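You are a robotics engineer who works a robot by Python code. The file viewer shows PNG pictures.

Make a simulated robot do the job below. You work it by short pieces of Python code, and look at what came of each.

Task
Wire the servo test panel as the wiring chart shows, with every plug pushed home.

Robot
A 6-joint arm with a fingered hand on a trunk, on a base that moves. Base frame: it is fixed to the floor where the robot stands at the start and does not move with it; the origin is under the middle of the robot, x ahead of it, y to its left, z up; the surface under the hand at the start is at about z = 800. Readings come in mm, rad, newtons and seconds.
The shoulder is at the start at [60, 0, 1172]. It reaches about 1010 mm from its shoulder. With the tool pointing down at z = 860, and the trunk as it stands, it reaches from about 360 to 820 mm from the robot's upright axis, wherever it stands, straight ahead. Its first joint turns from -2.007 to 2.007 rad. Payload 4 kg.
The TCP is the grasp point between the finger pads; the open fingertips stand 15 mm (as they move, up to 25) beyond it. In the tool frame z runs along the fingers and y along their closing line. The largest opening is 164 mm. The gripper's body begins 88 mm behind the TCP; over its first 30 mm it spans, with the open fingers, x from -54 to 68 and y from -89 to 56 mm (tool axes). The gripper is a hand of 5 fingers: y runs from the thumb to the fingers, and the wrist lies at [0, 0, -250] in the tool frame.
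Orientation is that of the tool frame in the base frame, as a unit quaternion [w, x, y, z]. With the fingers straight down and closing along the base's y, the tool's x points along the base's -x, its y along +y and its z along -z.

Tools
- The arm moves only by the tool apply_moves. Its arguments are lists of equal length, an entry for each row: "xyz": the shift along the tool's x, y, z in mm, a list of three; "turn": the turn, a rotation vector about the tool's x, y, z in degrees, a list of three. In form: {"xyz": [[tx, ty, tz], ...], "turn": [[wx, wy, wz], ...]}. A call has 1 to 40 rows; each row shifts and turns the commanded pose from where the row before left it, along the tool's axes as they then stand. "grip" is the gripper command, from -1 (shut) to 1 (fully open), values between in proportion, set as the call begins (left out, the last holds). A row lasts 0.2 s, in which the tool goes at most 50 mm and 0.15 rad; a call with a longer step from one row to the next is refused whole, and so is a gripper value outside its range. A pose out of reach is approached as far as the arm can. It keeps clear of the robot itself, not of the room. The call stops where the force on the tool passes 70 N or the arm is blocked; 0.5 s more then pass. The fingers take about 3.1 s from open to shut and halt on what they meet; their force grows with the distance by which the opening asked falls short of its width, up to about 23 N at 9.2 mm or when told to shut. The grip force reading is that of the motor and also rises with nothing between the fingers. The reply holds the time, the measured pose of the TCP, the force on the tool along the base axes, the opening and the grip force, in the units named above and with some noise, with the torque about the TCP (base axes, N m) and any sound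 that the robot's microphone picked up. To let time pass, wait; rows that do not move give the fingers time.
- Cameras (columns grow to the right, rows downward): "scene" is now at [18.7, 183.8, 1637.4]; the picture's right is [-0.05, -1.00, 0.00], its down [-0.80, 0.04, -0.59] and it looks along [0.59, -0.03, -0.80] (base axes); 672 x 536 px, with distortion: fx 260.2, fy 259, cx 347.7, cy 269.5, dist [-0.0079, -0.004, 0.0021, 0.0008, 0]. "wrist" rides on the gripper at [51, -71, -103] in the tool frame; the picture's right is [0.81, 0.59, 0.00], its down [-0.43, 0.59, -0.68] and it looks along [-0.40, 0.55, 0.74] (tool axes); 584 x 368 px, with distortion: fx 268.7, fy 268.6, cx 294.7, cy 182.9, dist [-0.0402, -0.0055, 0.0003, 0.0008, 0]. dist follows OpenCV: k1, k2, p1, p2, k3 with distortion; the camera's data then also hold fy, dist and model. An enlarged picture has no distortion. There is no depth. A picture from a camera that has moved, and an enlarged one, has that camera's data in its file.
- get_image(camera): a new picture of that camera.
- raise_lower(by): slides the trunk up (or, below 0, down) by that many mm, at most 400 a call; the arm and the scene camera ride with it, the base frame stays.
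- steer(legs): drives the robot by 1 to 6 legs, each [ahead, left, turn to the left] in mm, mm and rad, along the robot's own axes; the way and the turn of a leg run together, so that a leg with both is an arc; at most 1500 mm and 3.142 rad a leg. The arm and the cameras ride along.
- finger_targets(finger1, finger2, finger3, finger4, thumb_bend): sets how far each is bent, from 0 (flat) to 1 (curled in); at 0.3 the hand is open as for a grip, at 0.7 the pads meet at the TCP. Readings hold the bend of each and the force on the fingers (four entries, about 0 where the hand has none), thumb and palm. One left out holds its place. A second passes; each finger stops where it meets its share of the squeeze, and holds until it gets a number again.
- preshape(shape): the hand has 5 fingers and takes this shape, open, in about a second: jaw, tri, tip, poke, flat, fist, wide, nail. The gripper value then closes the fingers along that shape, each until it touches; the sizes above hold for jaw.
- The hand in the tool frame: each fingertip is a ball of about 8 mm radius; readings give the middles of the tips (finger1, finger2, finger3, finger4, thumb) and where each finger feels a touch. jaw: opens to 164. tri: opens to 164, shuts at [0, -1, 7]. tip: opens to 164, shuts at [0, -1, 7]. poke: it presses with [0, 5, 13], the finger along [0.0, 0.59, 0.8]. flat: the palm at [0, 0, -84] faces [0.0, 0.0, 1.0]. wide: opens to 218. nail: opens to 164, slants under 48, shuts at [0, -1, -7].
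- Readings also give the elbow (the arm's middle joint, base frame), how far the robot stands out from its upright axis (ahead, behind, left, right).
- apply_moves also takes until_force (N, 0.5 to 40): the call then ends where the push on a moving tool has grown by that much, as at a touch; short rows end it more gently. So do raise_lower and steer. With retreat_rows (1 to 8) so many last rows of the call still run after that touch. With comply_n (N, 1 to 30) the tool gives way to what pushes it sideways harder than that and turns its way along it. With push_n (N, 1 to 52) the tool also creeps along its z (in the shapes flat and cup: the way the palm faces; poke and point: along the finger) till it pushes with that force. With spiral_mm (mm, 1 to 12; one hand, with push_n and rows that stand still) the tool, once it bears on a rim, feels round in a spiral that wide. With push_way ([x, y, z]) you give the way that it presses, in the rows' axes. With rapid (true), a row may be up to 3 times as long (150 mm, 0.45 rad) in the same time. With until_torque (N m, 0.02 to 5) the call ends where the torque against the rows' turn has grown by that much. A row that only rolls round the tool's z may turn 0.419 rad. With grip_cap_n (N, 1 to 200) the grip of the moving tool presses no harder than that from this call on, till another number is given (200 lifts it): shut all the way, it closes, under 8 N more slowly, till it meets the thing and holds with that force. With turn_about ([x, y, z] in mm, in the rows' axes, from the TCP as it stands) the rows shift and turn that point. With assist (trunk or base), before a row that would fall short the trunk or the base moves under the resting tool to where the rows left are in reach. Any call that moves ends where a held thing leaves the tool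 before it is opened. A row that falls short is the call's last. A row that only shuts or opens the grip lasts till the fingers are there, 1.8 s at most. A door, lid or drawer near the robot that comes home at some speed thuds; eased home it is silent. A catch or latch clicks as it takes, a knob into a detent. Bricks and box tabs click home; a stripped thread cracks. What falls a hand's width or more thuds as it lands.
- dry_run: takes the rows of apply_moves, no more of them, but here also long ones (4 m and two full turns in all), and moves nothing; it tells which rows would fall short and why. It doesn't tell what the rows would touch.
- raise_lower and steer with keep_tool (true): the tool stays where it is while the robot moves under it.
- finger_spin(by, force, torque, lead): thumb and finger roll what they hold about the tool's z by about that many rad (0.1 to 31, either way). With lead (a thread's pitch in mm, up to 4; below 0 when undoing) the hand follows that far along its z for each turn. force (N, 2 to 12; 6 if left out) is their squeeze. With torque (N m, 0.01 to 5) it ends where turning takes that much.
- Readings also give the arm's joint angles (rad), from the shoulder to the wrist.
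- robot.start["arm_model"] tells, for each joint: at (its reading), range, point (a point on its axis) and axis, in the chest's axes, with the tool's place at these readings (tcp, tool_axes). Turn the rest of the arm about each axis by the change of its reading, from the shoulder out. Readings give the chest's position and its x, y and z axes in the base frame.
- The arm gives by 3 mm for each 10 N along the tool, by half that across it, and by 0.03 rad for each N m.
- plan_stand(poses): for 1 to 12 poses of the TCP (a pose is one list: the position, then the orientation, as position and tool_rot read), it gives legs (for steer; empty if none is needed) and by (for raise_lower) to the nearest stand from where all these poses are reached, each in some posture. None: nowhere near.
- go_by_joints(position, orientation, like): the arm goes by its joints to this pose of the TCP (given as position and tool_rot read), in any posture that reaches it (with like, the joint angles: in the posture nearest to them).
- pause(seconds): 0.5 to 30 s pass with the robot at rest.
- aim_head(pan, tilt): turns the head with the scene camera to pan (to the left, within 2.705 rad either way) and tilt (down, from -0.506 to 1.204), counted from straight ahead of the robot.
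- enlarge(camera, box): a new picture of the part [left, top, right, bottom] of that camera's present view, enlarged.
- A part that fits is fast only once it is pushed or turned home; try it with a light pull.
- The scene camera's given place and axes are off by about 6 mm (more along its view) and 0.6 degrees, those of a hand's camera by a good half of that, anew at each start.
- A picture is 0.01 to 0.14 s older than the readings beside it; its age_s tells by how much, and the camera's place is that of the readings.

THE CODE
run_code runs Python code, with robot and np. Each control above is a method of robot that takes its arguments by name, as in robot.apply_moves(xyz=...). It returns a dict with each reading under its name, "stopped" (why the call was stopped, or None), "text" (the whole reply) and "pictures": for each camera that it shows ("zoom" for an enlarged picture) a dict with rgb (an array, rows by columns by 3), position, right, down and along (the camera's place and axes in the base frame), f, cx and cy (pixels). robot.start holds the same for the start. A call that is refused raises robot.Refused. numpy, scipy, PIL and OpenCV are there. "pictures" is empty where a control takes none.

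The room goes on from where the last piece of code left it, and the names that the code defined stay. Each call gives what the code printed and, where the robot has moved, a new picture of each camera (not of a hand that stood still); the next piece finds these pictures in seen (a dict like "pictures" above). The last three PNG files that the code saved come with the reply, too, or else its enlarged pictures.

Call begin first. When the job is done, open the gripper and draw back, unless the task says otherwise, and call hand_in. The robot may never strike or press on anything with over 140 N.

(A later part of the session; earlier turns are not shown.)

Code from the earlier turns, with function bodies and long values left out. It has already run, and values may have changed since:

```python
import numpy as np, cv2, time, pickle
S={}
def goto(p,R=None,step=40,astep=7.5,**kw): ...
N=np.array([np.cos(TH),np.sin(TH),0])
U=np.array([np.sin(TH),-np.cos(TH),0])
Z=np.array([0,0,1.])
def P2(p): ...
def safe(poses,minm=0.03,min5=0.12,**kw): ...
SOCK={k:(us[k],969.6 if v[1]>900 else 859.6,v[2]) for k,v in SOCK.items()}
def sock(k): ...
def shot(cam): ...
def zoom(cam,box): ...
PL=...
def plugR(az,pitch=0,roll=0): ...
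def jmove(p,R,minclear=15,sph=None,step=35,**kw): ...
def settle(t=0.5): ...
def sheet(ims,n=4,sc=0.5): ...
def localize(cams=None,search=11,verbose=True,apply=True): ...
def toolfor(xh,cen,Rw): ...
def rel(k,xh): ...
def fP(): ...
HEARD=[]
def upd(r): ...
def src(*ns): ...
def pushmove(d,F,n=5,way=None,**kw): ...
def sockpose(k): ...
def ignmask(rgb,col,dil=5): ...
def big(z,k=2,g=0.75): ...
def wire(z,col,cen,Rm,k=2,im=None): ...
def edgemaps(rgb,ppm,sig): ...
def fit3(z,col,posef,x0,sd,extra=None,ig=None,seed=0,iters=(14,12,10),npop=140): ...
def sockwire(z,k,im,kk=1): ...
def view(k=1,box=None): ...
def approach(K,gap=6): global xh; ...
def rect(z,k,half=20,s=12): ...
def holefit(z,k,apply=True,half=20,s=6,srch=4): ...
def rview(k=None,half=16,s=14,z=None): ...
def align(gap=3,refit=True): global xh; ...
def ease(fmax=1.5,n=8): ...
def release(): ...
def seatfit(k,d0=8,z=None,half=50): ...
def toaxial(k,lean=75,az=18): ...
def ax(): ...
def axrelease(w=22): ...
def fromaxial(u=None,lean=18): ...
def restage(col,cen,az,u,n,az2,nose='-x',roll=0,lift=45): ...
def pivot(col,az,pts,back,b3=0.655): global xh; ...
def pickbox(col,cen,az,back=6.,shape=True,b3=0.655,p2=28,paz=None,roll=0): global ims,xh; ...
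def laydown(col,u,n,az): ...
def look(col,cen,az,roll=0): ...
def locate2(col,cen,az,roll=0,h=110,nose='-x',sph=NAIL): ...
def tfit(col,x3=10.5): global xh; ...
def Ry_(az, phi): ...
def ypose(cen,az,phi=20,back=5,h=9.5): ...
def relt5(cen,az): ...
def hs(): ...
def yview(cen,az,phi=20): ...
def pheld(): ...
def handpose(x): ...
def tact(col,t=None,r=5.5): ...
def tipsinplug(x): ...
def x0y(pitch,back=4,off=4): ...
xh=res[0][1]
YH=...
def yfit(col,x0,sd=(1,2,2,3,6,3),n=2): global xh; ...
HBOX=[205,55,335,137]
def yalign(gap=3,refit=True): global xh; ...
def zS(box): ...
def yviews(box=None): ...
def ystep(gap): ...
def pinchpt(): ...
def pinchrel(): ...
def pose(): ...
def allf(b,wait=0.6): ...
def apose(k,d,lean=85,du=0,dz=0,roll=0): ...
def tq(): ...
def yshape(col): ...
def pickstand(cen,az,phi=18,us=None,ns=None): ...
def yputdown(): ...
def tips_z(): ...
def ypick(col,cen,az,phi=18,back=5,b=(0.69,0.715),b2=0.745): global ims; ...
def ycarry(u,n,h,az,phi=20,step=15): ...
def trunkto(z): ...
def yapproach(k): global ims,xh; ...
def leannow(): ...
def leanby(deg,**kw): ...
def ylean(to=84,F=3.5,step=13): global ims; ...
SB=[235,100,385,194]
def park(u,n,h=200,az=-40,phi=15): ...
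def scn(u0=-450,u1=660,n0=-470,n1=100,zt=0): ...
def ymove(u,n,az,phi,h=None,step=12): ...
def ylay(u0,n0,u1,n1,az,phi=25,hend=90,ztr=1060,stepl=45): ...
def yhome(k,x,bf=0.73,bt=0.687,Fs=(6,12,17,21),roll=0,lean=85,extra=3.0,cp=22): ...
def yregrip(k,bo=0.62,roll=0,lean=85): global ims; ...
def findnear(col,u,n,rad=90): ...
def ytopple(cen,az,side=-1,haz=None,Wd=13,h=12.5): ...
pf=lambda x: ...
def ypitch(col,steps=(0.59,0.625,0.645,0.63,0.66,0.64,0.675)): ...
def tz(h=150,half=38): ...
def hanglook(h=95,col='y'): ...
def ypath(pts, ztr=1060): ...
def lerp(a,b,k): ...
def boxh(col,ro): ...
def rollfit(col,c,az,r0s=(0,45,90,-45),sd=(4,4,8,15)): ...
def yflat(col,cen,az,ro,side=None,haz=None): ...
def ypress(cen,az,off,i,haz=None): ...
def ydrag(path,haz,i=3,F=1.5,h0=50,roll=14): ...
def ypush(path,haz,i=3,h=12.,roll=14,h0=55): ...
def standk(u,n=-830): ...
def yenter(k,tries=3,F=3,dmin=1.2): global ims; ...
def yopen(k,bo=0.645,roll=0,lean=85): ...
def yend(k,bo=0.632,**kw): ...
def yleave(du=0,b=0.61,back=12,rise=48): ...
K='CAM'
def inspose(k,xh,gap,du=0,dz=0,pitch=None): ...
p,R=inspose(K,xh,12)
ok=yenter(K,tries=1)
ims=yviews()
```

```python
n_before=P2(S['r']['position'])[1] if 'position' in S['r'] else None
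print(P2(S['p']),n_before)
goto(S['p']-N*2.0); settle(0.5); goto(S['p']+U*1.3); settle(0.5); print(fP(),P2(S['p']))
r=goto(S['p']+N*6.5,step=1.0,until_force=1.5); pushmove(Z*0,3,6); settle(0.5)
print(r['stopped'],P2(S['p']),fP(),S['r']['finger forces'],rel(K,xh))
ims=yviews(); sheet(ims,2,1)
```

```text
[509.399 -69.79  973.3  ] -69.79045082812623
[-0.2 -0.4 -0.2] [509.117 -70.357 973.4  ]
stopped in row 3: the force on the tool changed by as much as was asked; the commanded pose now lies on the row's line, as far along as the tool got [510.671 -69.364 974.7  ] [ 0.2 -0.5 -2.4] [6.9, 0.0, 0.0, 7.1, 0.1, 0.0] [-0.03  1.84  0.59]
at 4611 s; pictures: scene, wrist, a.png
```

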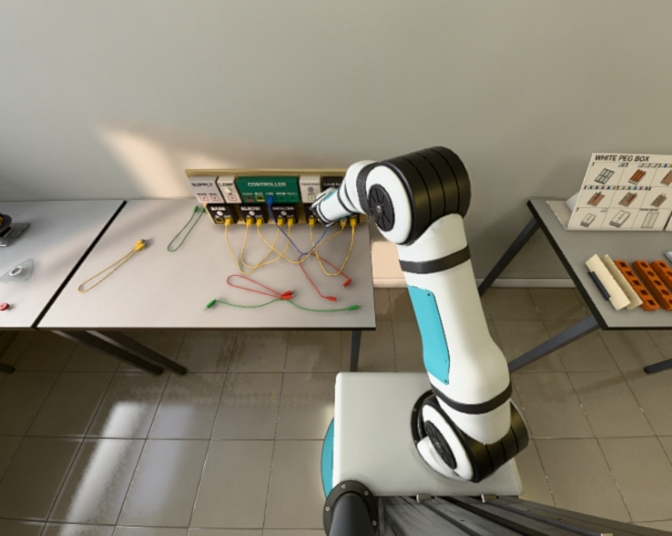

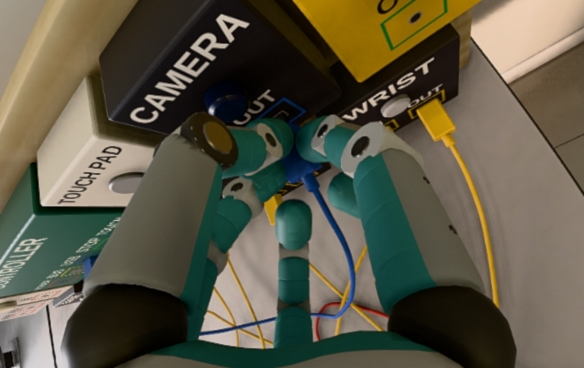

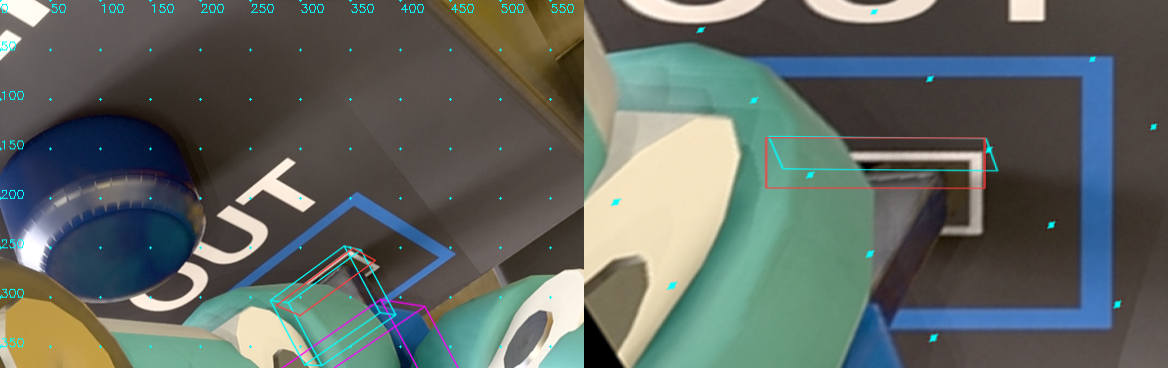

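```python
z=zoom('wrist',[255,95,315,140]); a=big(z,2)
im=yfit('b',xh,sd=(.7,1.5,1.5,1.5,4,1.5),n=2); print(rel(K,xh),fP(),S['r']['finger forces'])
sheet([a,im],2,1)
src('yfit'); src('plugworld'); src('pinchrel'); print(PL)
```

```text
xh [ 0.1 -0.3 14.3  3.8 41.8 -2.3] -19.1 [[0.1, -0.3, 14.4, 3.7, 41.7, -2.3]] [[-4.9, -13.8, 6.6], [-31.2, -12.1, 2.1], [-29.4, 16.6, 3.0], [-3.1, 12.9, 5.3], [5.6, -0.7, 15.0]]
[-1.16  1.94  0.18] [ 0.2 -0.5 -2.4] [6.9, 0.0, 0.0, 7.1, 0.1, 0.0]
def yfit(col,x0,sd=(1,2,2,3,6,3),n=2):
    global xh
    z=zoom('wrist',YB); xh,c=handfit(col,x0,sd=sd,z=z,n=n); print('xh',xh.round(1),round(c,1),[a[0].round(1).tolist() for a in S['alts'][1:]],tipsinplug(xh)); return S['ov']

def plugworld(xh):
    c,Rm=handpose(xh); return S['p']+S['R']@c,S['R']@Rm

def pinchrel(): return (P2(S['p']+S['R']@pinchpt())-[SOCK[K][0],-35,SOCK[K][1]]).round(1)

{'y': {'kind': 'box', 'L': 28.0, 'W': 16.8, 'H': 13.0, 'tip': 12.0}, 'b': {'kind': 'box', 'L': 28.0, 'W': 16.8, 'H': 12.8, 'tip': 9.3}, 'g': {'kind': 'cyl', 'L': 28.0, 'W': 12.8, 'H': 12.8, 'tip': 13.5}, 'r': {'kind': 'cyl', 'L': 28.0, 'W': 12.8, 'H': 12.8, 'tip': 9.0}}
at 4611 s; pictures: a.png
```

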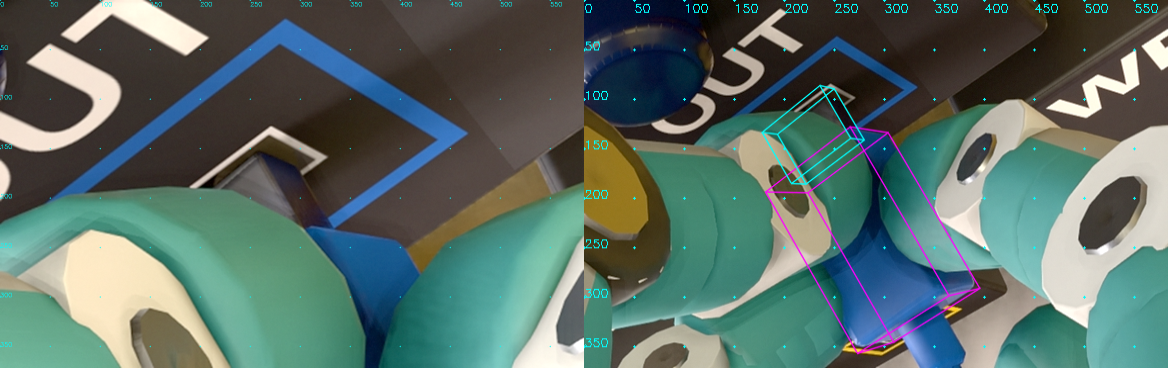

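```python
ims=[]
for d in [U*0.8+Z*2.5, Z*2.5]:
    pushmove(d,3,6); settle(0.5); print(P2(S['p']),fP(),S['r']['finger forces'])
    ims.append(big(zoom('wrist',[245,90,335,150]),1))
ims.append(yfit('b',xh,sd=(.7,1.5,1.5,1.5,5,1.5),n=2)); print(rel(K,xh))
ims.append(yviews()[1])
sheet(ims,2,1)
```

```text
[511.97  -68.033 976.   ] [-0.2 -0.4 -2.4] [6.9, 0.0, 0.0, 7.1, 0.0, 0.0]
[511.543 -66.054 977.7  ] [ 0.5 -1.  -3. ] [7.0, 0.0, 0.0, 7.2, 0.0, 0.0]
xh [ 0.1 -1.1 13.3  4.1 41.2 -1.2] -6.4 [[0.1, -1.0, 13.3, 4.0, 41.1, -1.2]] [[-4.8, -13.6, 5.6], [-31.1, -11.9, 1.3], [-29.1, 16.8, 1.7], [-5.0, 13.5, 4.2], [5.8, -0.4, 13.7]]
[-0.36  6.36  3.01]
at 4615 s; pictures: scene, wrist, a.png
```

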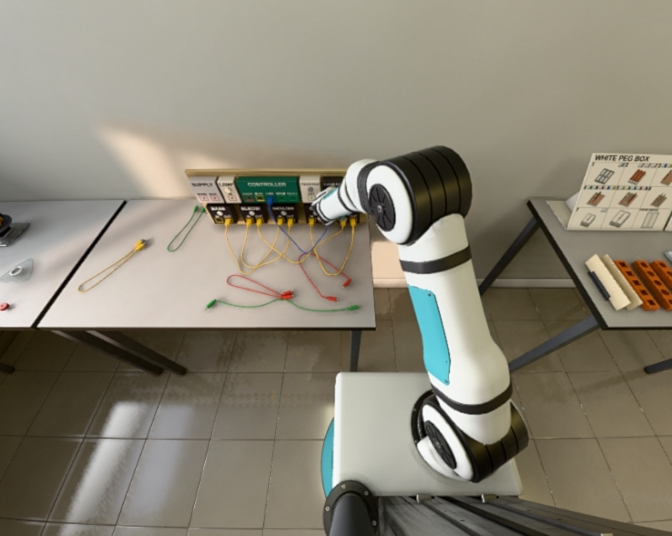

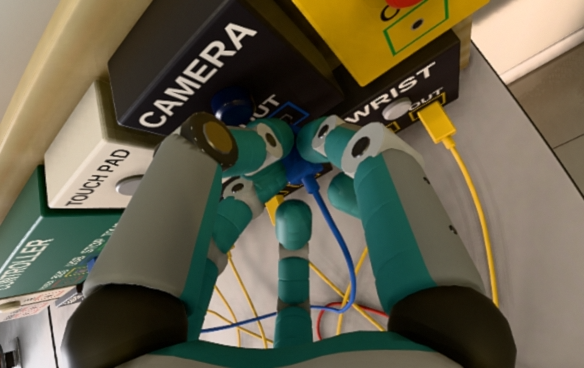

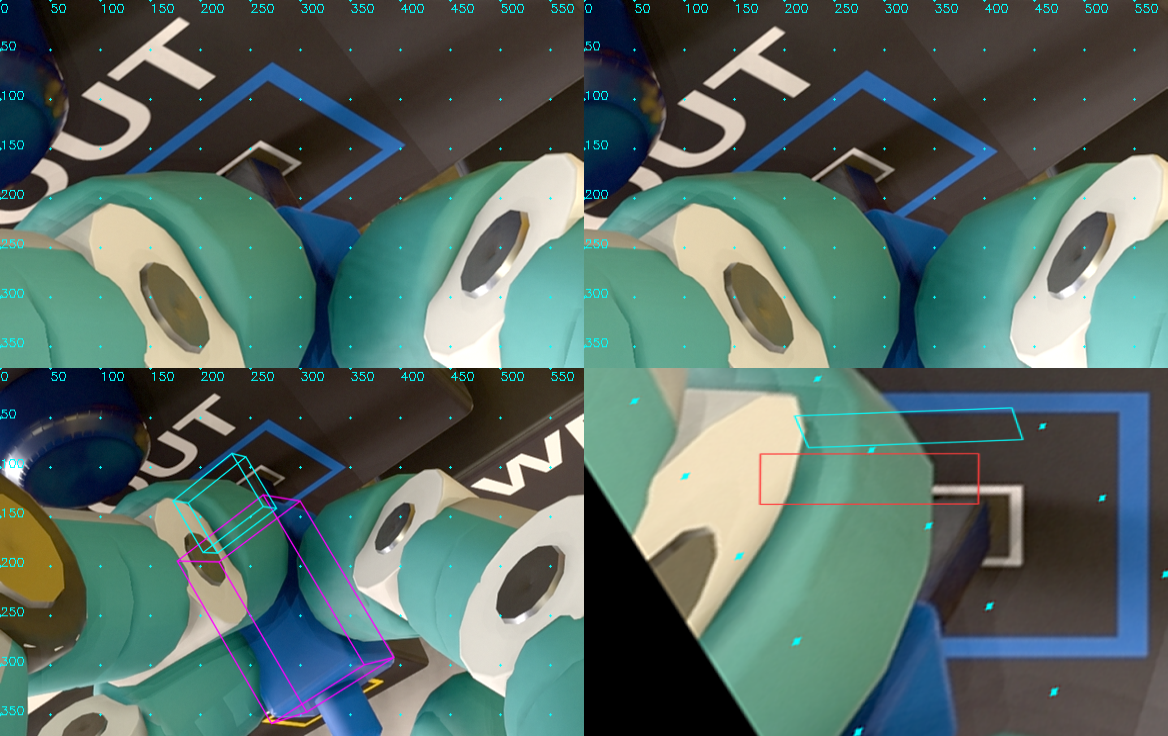

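```python
print(pinchrel(),leannow())
ims=[]
for d in [Z*1.5]:
    pushmove(d,4,6); settle(0.5); print(P2(S['p']),pinchrel(),fP(),S['r']['finger forces'])
    ims.append(big(zoom('wrist',[245,90,335,150]),1))
ims.append(big(zoom('wrist',[215,85,375,186]),1))
sheet(ims,2,1); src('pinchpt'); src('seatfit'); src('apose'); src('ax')
```

```text
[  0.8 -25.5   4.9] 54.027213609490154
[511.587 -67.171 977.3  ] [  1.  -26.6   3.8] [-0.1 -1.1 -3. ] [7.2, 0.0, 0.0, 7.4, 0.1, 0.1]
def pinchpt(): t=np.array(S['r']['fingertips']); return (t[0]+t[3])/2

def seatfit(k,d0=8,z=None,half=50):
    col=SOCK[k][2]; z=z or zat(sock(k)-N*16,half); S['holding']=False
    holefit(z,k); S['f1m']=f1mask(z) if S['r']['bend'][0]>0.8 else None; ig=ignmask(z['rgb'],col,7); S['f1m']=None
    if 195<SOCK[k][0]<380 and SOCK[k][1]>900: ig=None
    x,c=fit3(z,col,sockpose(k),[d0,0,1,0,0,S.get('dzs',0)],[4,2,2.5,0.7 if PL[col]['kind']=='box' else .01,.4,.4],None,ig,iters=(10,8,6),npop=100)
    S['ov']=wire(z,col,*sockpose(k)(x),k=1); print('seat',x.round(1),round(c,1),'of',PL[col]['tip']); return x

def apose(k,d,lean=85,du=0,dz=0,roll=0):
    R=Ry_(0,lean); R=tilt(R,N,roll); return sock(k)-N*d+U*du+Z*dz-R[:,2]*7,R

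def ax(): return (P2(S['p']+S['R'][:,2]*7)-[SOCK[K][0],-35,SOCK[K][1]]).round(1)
at 4617 s; pictures: scene, wrist, a.png
```

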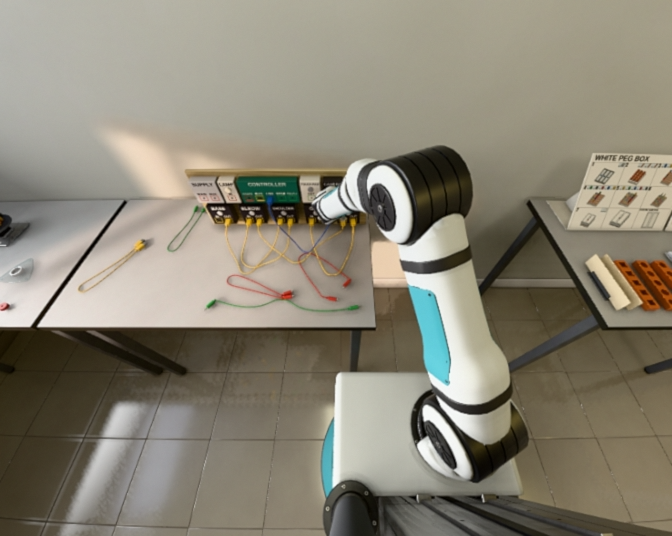

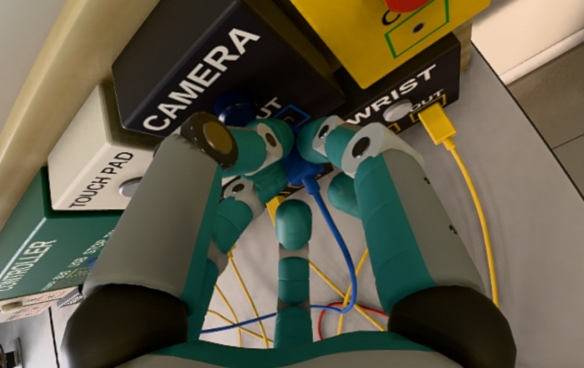

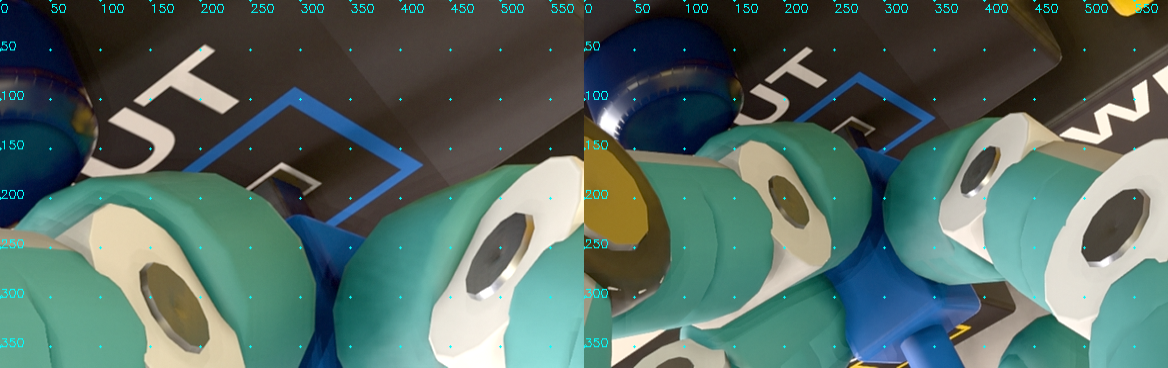

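```python
ylean(F=4); sheet(ims,2,1)
```

```text
54 [  1.  -26.5   2.9] [-0.2 -0.1 -3.6] [7.3, 0.0, 0.0, 7.4, 0.0, 0.1] [-1.866, 0.38, -0.934]
67 [ -0.3 -23.7   6.4] [-0.1 -1.  -3.4] [7.2, 0.1, 0.0, 7.6, 0.1, 0.0] [-2.335, 0.641, -0.454]
80 [ -0.4 -24.5   5.3] [-0.9 -0.6 -3.5] [7.3, 0.0, 0.0, 8.1, 0.1, 0.0] [-2.496, 0.949, -0.278]
84 [ -0.6 -24.1   6.1] [-0.6 -0.9 -4.6] [7.5, 0.0, 0.1, 8.3, 0.0, 0.0] [-2.531, 1.035, -0.244]
at 4628 s; pictures: scene, wrist, a.png
```

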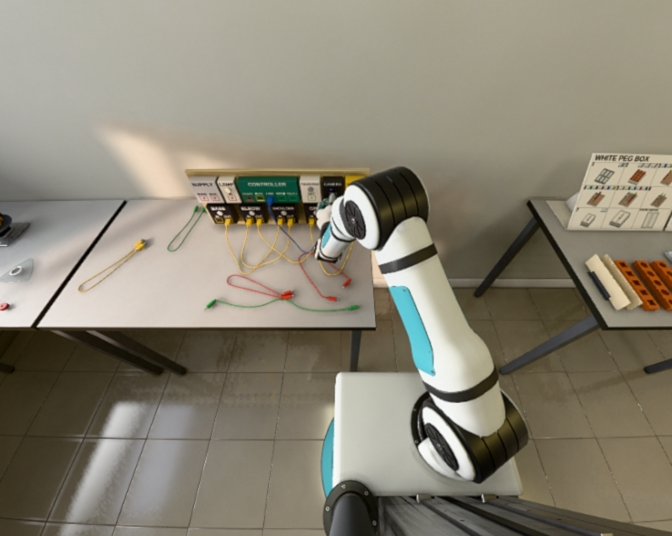

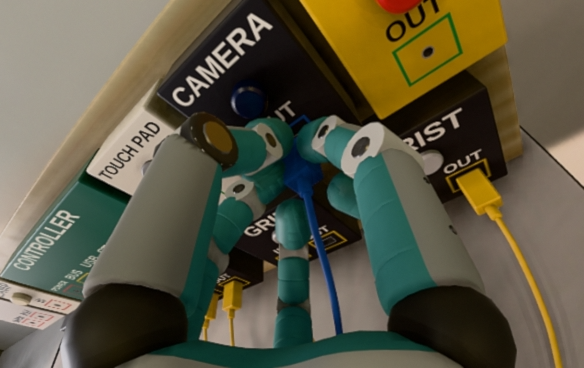

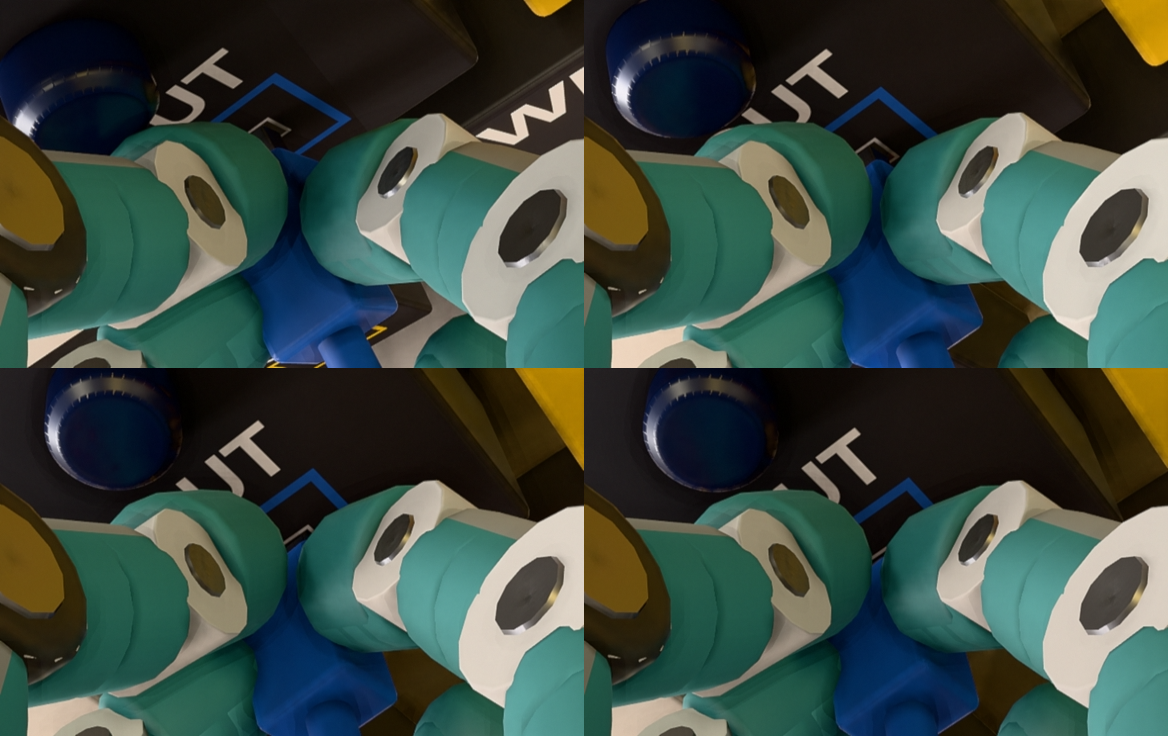

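```python
localize(); pushmove(Z*0,5.5,5); settle(0.5); print(pinchrel(),fP(),S['r']['finger forces'])
x=seatfit(K,4,z=zS(SB)); sheet([S['ov']],1,2)
```

```text
loc ['SW'] du,dn,dz,dth [-0.442  0.24   0.001  0.   ] sd [0.32 1.14 0.7 ] res 0.0
[  0.4 -23.6   5.5] [-0.5 -0.7 -4.9] [7.5, 0.1, 0.0, 8.3, 0.0, 0.0]
hole apparent 0.0,0.6 score 3,16 -> du -0.3 dn 0.7 dz 0.2
seat [ 2.9  2.1 -2.   0.2  0.  -0.1] -16.8 of 9.3
at 4630 s; pictures: scene, wrist, a.png
```

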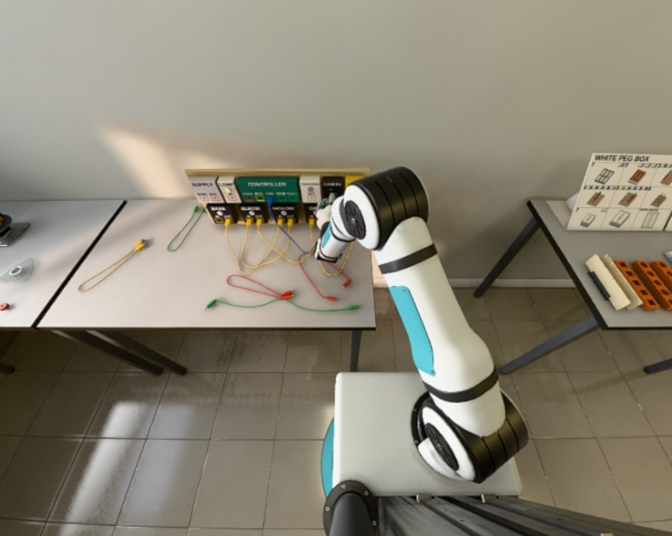

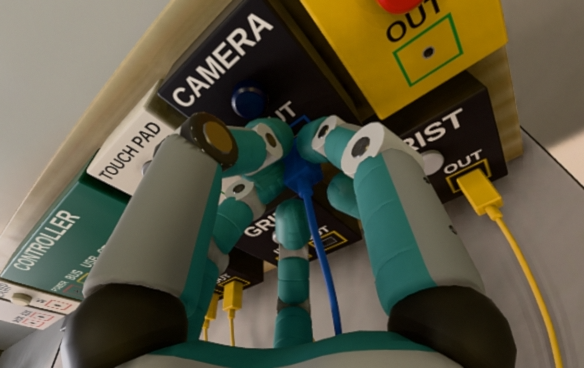

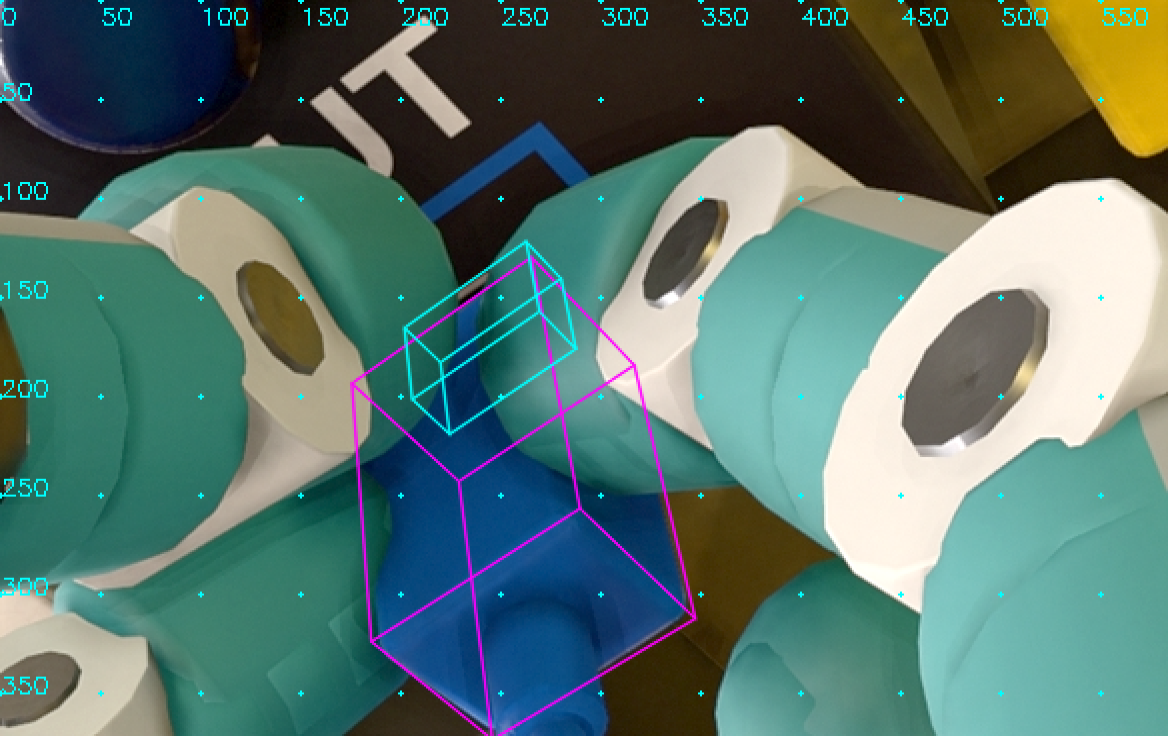

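```python
for d in [-Z*1.5,-Z*1.0-U*0.7,U*1.0]:
    pushmove(d,5.5,5); settle(0.5); print(pinchrel(),fP(),S['r']['finger forces'])
x=seatfit(K,4,z=zS(SB)); sheet([S['ov']],1,2)
```

```text
[  1.1 -23.6   4.9] [ 0.   0.1 -5.4] [8.1, 0.1, 0.1, 8.2, 0.0, 0.0]
[  1.9 -24.5   3.6] [-0.   0.6 -5.7] [8.5, 0.1, 0.0, 8.7, 0.0, 0.1]
[  1.9 -24.6   3.6] [-0.   0.1 -5.2] [8.4, 0.1, 0.1, 8.8, 0.0, 0.0]
hole apparent 0.1,-0.1 score 12,16 -> du 0.1 dn -0.1 dz -0.0
seat [ 1.4  3.6  1.7  0.1  0.2 -0.1] -16.7 of 9.3
at 4635 s; pictures: scene, wrist, a.png
```

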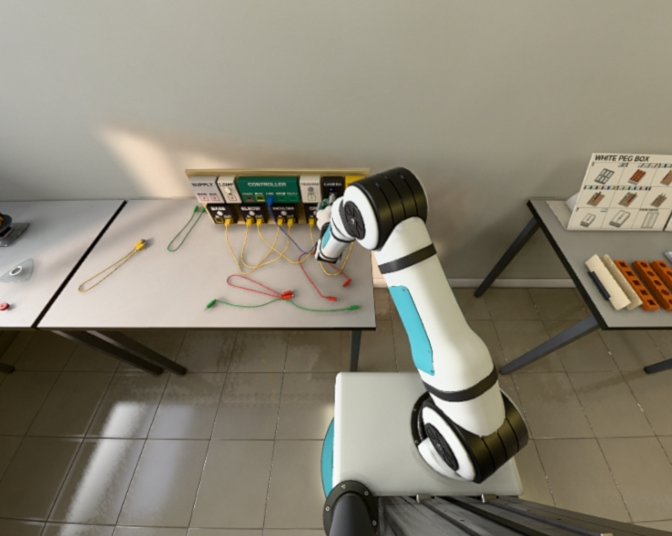

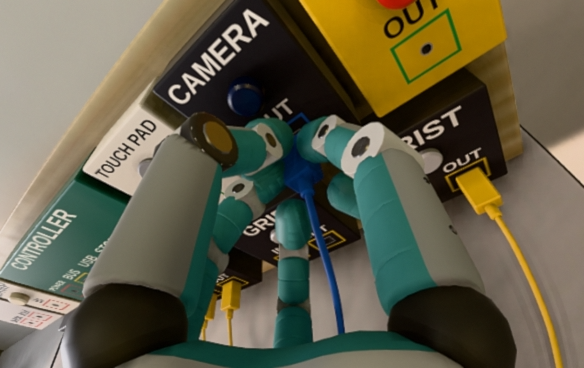

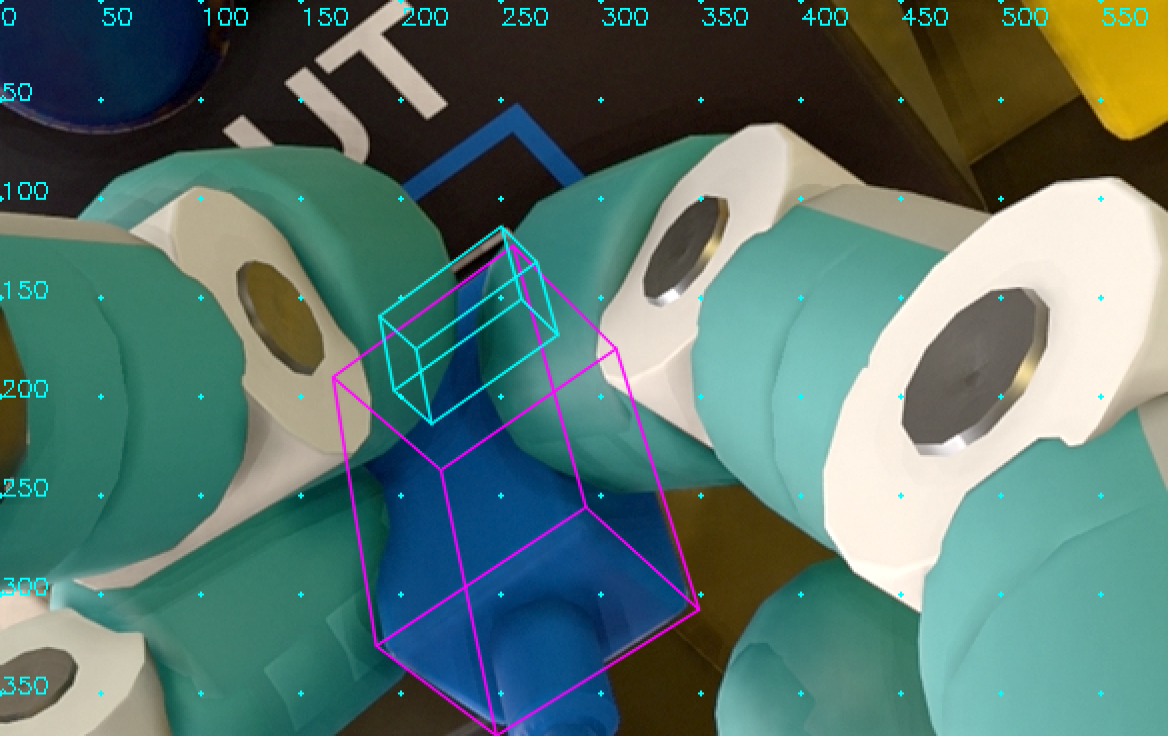

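```python
for d,F in [(-U*1.5,4),(-U*1.0,5.5),(Z*0,7)]:
    pushmove(d,F,5); settle(0.5); print(pinchrel(),fP(),S['r']['finger forces'])
x=seatfit(K,3,z=zS(SB)); sheet([S['ov']],1,2)
```

```text
[  1.2 -24.7   3.5] [ 0.7 -0.2 -3.4] [8.6, 0.1, 0.1, 8.0, 0.0, 0.2]
[  0.6 -23.1   4.1] [ 1.8  0.4 -5.9] [9.6, 0.0, 0.0, 7.6, 0.1, 0.0]
[  0.7 -22.8   4. ] [ 1.3  0.4 -5.8] [9.3, 0.1, 0.1, 8.3, 0.0, 0.0]
hole apparent 0.7,1.1 score 8,21 -> du 0.2 dn 1.2 dz 0.3
seat [ 1.8  0.8  1.6 -0.1  0.1  0.4] -17.0 of 9.3
at 4640 s; pictures: scene, wrist, a.png
```

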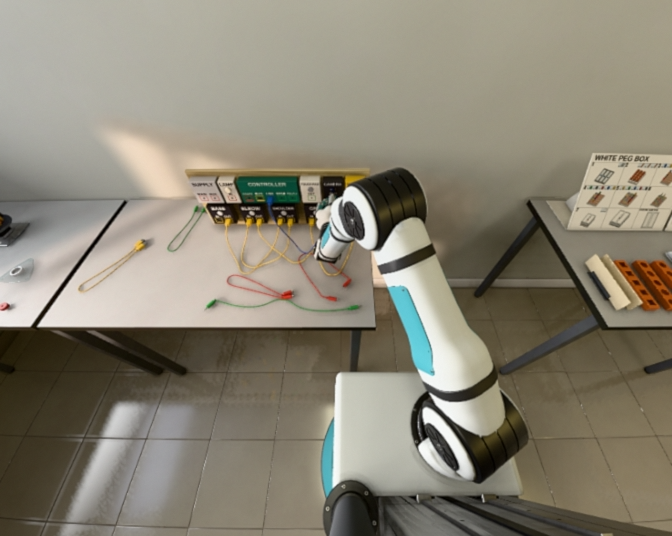

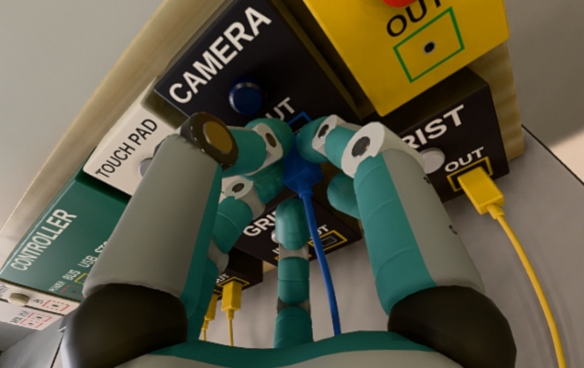

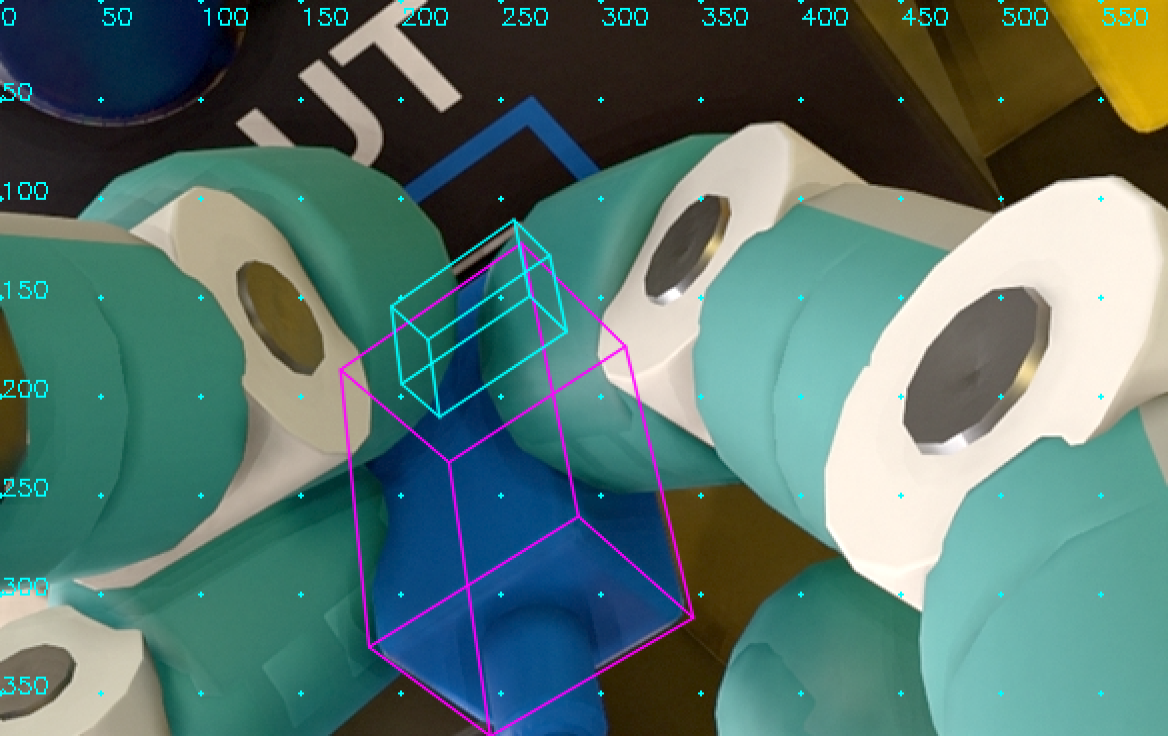

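```python
def seatfree(k,d0=3,z=None):
    col=SOCK[k][2]; z=z or zS(SB); holefit(z,k,apply=False); S['f1m']=None; ig=ignmask(z['rgb'],col,7)
    x,c=fit3(z,col,sockpose(k),[d0,0,1,0,0,S.get('dzs',0)],[4,3,3,4,.4,.4],None,ig,iters=(10,8,6),npop=100)
    S['ov']=wire(z,col,*sockpose(k)(x),k=1); print('seatfree',x.round(1),round(c,1)); return x
def pushturn(axis,deg,F,n=5,about=None,d=None):
    R=S['R']; about=sock(K) if about is None else about; d=np.zeros(3) if d is None else d
    return upd(robot.apply_moves(xyz=[(R.T@d/n).tolist()]*n,turn=[(R.T@axis*deg/n).tolist()]*n,turn_about=(R.T@(about-S['p'])).tolist(),push_n=F,push_way=(R.T@N).tolist()))
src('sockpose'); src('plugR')
x=seatfree(K); print(tq(), np.degrees(np.arcsin(S['R'][2,0])), np.degrees(np.arcsin(S['R'][:,0]@N)),S['R'][:,0]@U)
sheet([S['ov']],1,2)
```

```text
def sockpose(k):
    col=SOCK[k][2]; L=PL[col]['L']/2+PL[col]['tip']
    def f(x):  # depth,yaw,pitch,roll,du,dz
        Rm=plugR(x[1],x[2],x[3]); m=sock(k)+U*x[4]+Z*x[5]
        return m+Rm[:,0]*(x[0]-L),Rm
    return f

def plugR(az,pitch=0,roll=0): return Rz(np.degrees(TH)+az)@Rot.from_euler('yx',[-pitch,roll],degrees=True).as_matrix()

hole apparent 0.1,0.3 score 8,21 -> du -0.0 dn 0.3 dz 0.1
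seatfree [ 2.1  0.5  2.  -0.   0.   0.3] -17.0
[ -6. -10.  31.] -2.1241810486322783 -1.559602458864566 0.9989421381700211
at 4640 s; pictures: a.png
```

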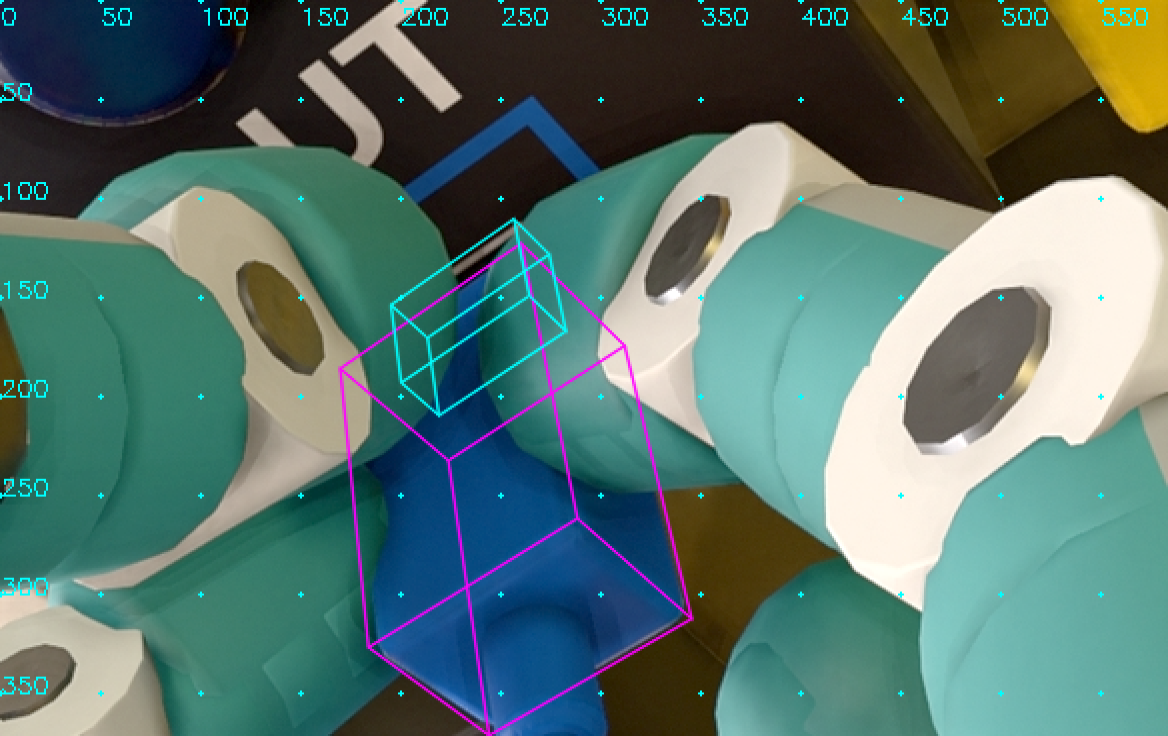

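```python
for deg,d in [(3,U*0.8),(-6,None),(3,None)]:
    pushturn(N,deg,5,6,d=d); settle(0.5); print(deg,pinchrel(),fP(),tq(),S['r']['finger forces'])
x=seatfree(K); sheet([S['ov']],1,2)
```

```text
3 [  0.  -24.    4.3] [ 0.3 -0.4 -5. ] [ 31. -30.   6.] [8.7, 0.0, 0.0, 8.3, 0.0, 0.1]
-6 [ -1.  -23.7   4.4] [ 0.5  0.4 -5.5] [-45. -10.  37.] [8.8, 0.0, 0.0, 8.5, 0.0, 0.1]
3 [ -1.  -23.6   4.2] [ 0.8  0.9 -5.5] [10. 10. -1.] [8.8, 0.0, 0.0, 8.4, 0.0, 0.1]
hole apparent -0.8,0.1 score 5,18 -> du -0.8 dn 0.1 dz 0.0
seatfree [ 3.  -0.7  1.  -0.9 -0.2  0.4] -17.8
at 4646 s; pictures: scene, wrist, a.png
```

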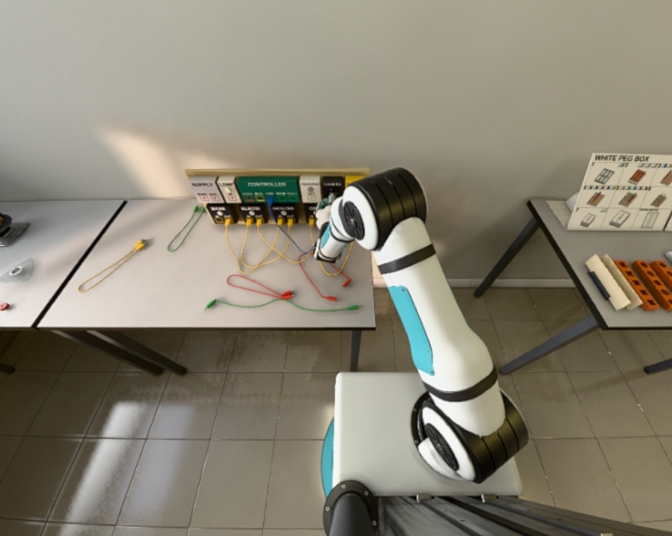

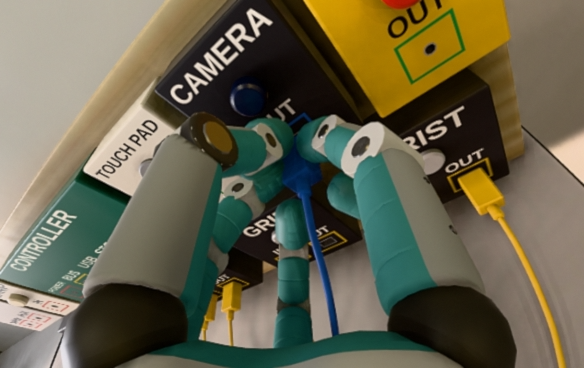

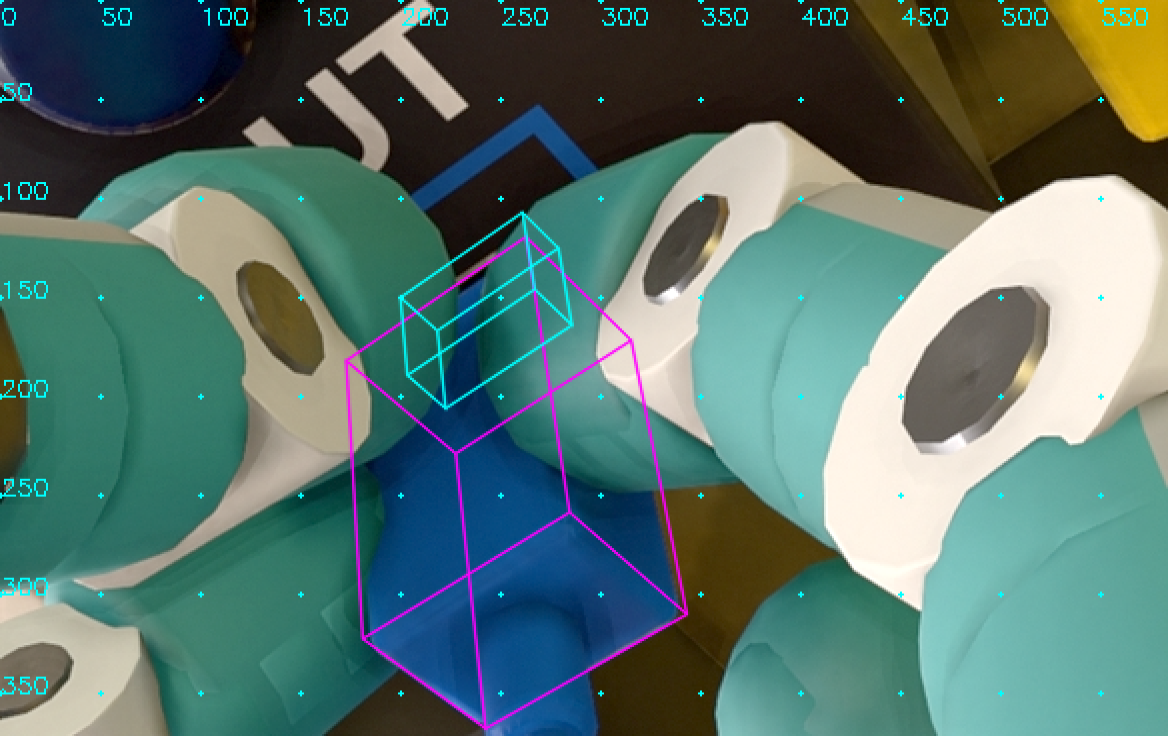

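```python
ims=[zoom('wrist',SB)['rgb']]
for F in (8,10):
    pushmove(U*0.3,F,7); settle(0.5); print(F,pinchrel(),fP(),tq(),S['r']['finger forces']); ims.append(zoom('wrist',SB)['rgb'])
    if not pheld(): break
x=seatfree(K); ims.append(S['ov']); sheet(ims,2,1); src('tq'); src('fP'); print(HEARD[-3:])
```

```text
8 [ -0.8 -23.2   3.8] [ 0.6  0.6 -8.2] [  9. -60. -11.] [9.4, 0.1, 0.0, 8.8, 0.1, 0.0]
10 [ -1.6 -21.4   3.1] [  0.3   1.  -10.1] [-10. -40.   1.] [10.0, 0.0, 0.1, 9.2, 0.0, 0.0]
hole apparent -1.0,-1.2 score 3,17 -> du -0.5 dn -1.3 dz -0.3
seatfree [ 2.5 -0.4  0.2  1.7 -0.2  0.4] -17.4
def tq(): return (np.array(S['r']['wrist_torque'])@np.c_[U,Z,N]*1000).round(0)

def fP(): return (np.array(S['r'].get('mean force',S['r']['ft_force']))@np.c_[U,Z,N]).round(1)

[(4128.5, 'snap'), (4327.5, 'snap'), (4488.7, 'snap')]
at 4650 s; pictures: scene, wrist, a.png
```

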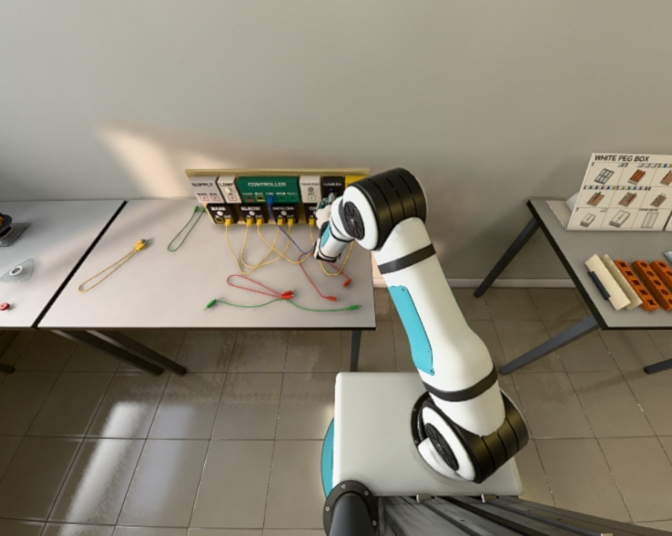

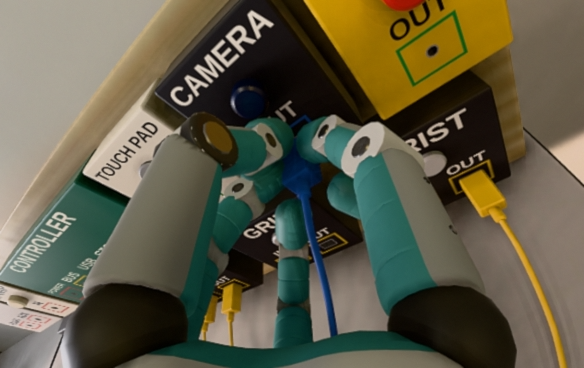

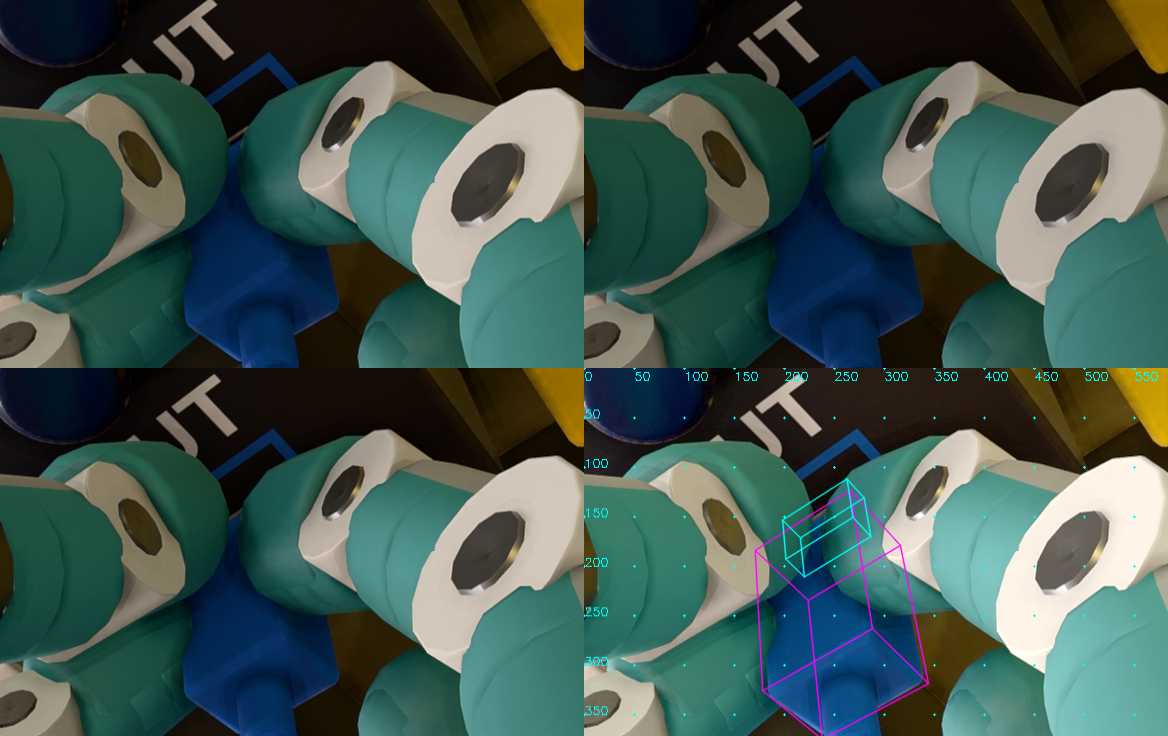

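```python
ims=[]; n0=len(HEARD)
for F in (12,14):
    pushmove(U*0.3,F,7); settle(0.5); print(F,pinchrel(),fP(),tq(),S['r']['finger forces'],HEARD[n0:]); ims.append(zoom('wrist',SB)['rgb'])
    if not pheld() or len(HEARD)>n0 or pinchrel()[1]>-17: break
x=seatfree(K,4); ims.append(S['ov']); sheet(ims,2,1)
```

```text
12 [  0.4 -20.8   4.7] [  0.3   1.6 -11.6] [ 23. -20.  17.] [10.3, 0.0, 0.0, 9.8, 0.0, 0.1] []
HEARD 4654.1 snap
14 [ -0.5 -16.8   3.9] [  0.3   2.9 -11.5] [41.  0.  4.] [10.2, 0.0, 0.0, 9.7, 0.1, 0.1] [(4654.1, 'snap')]
hole apparent -2.1,-1.0 score -3,-3 -> du -1.6 dn -1.1 dz -0.3
seatfree [ 7.7 -0.4 -0.   1.2  0.   0.2] -18.2
at 4655 s; pictures: scene, wrist, a.png
```

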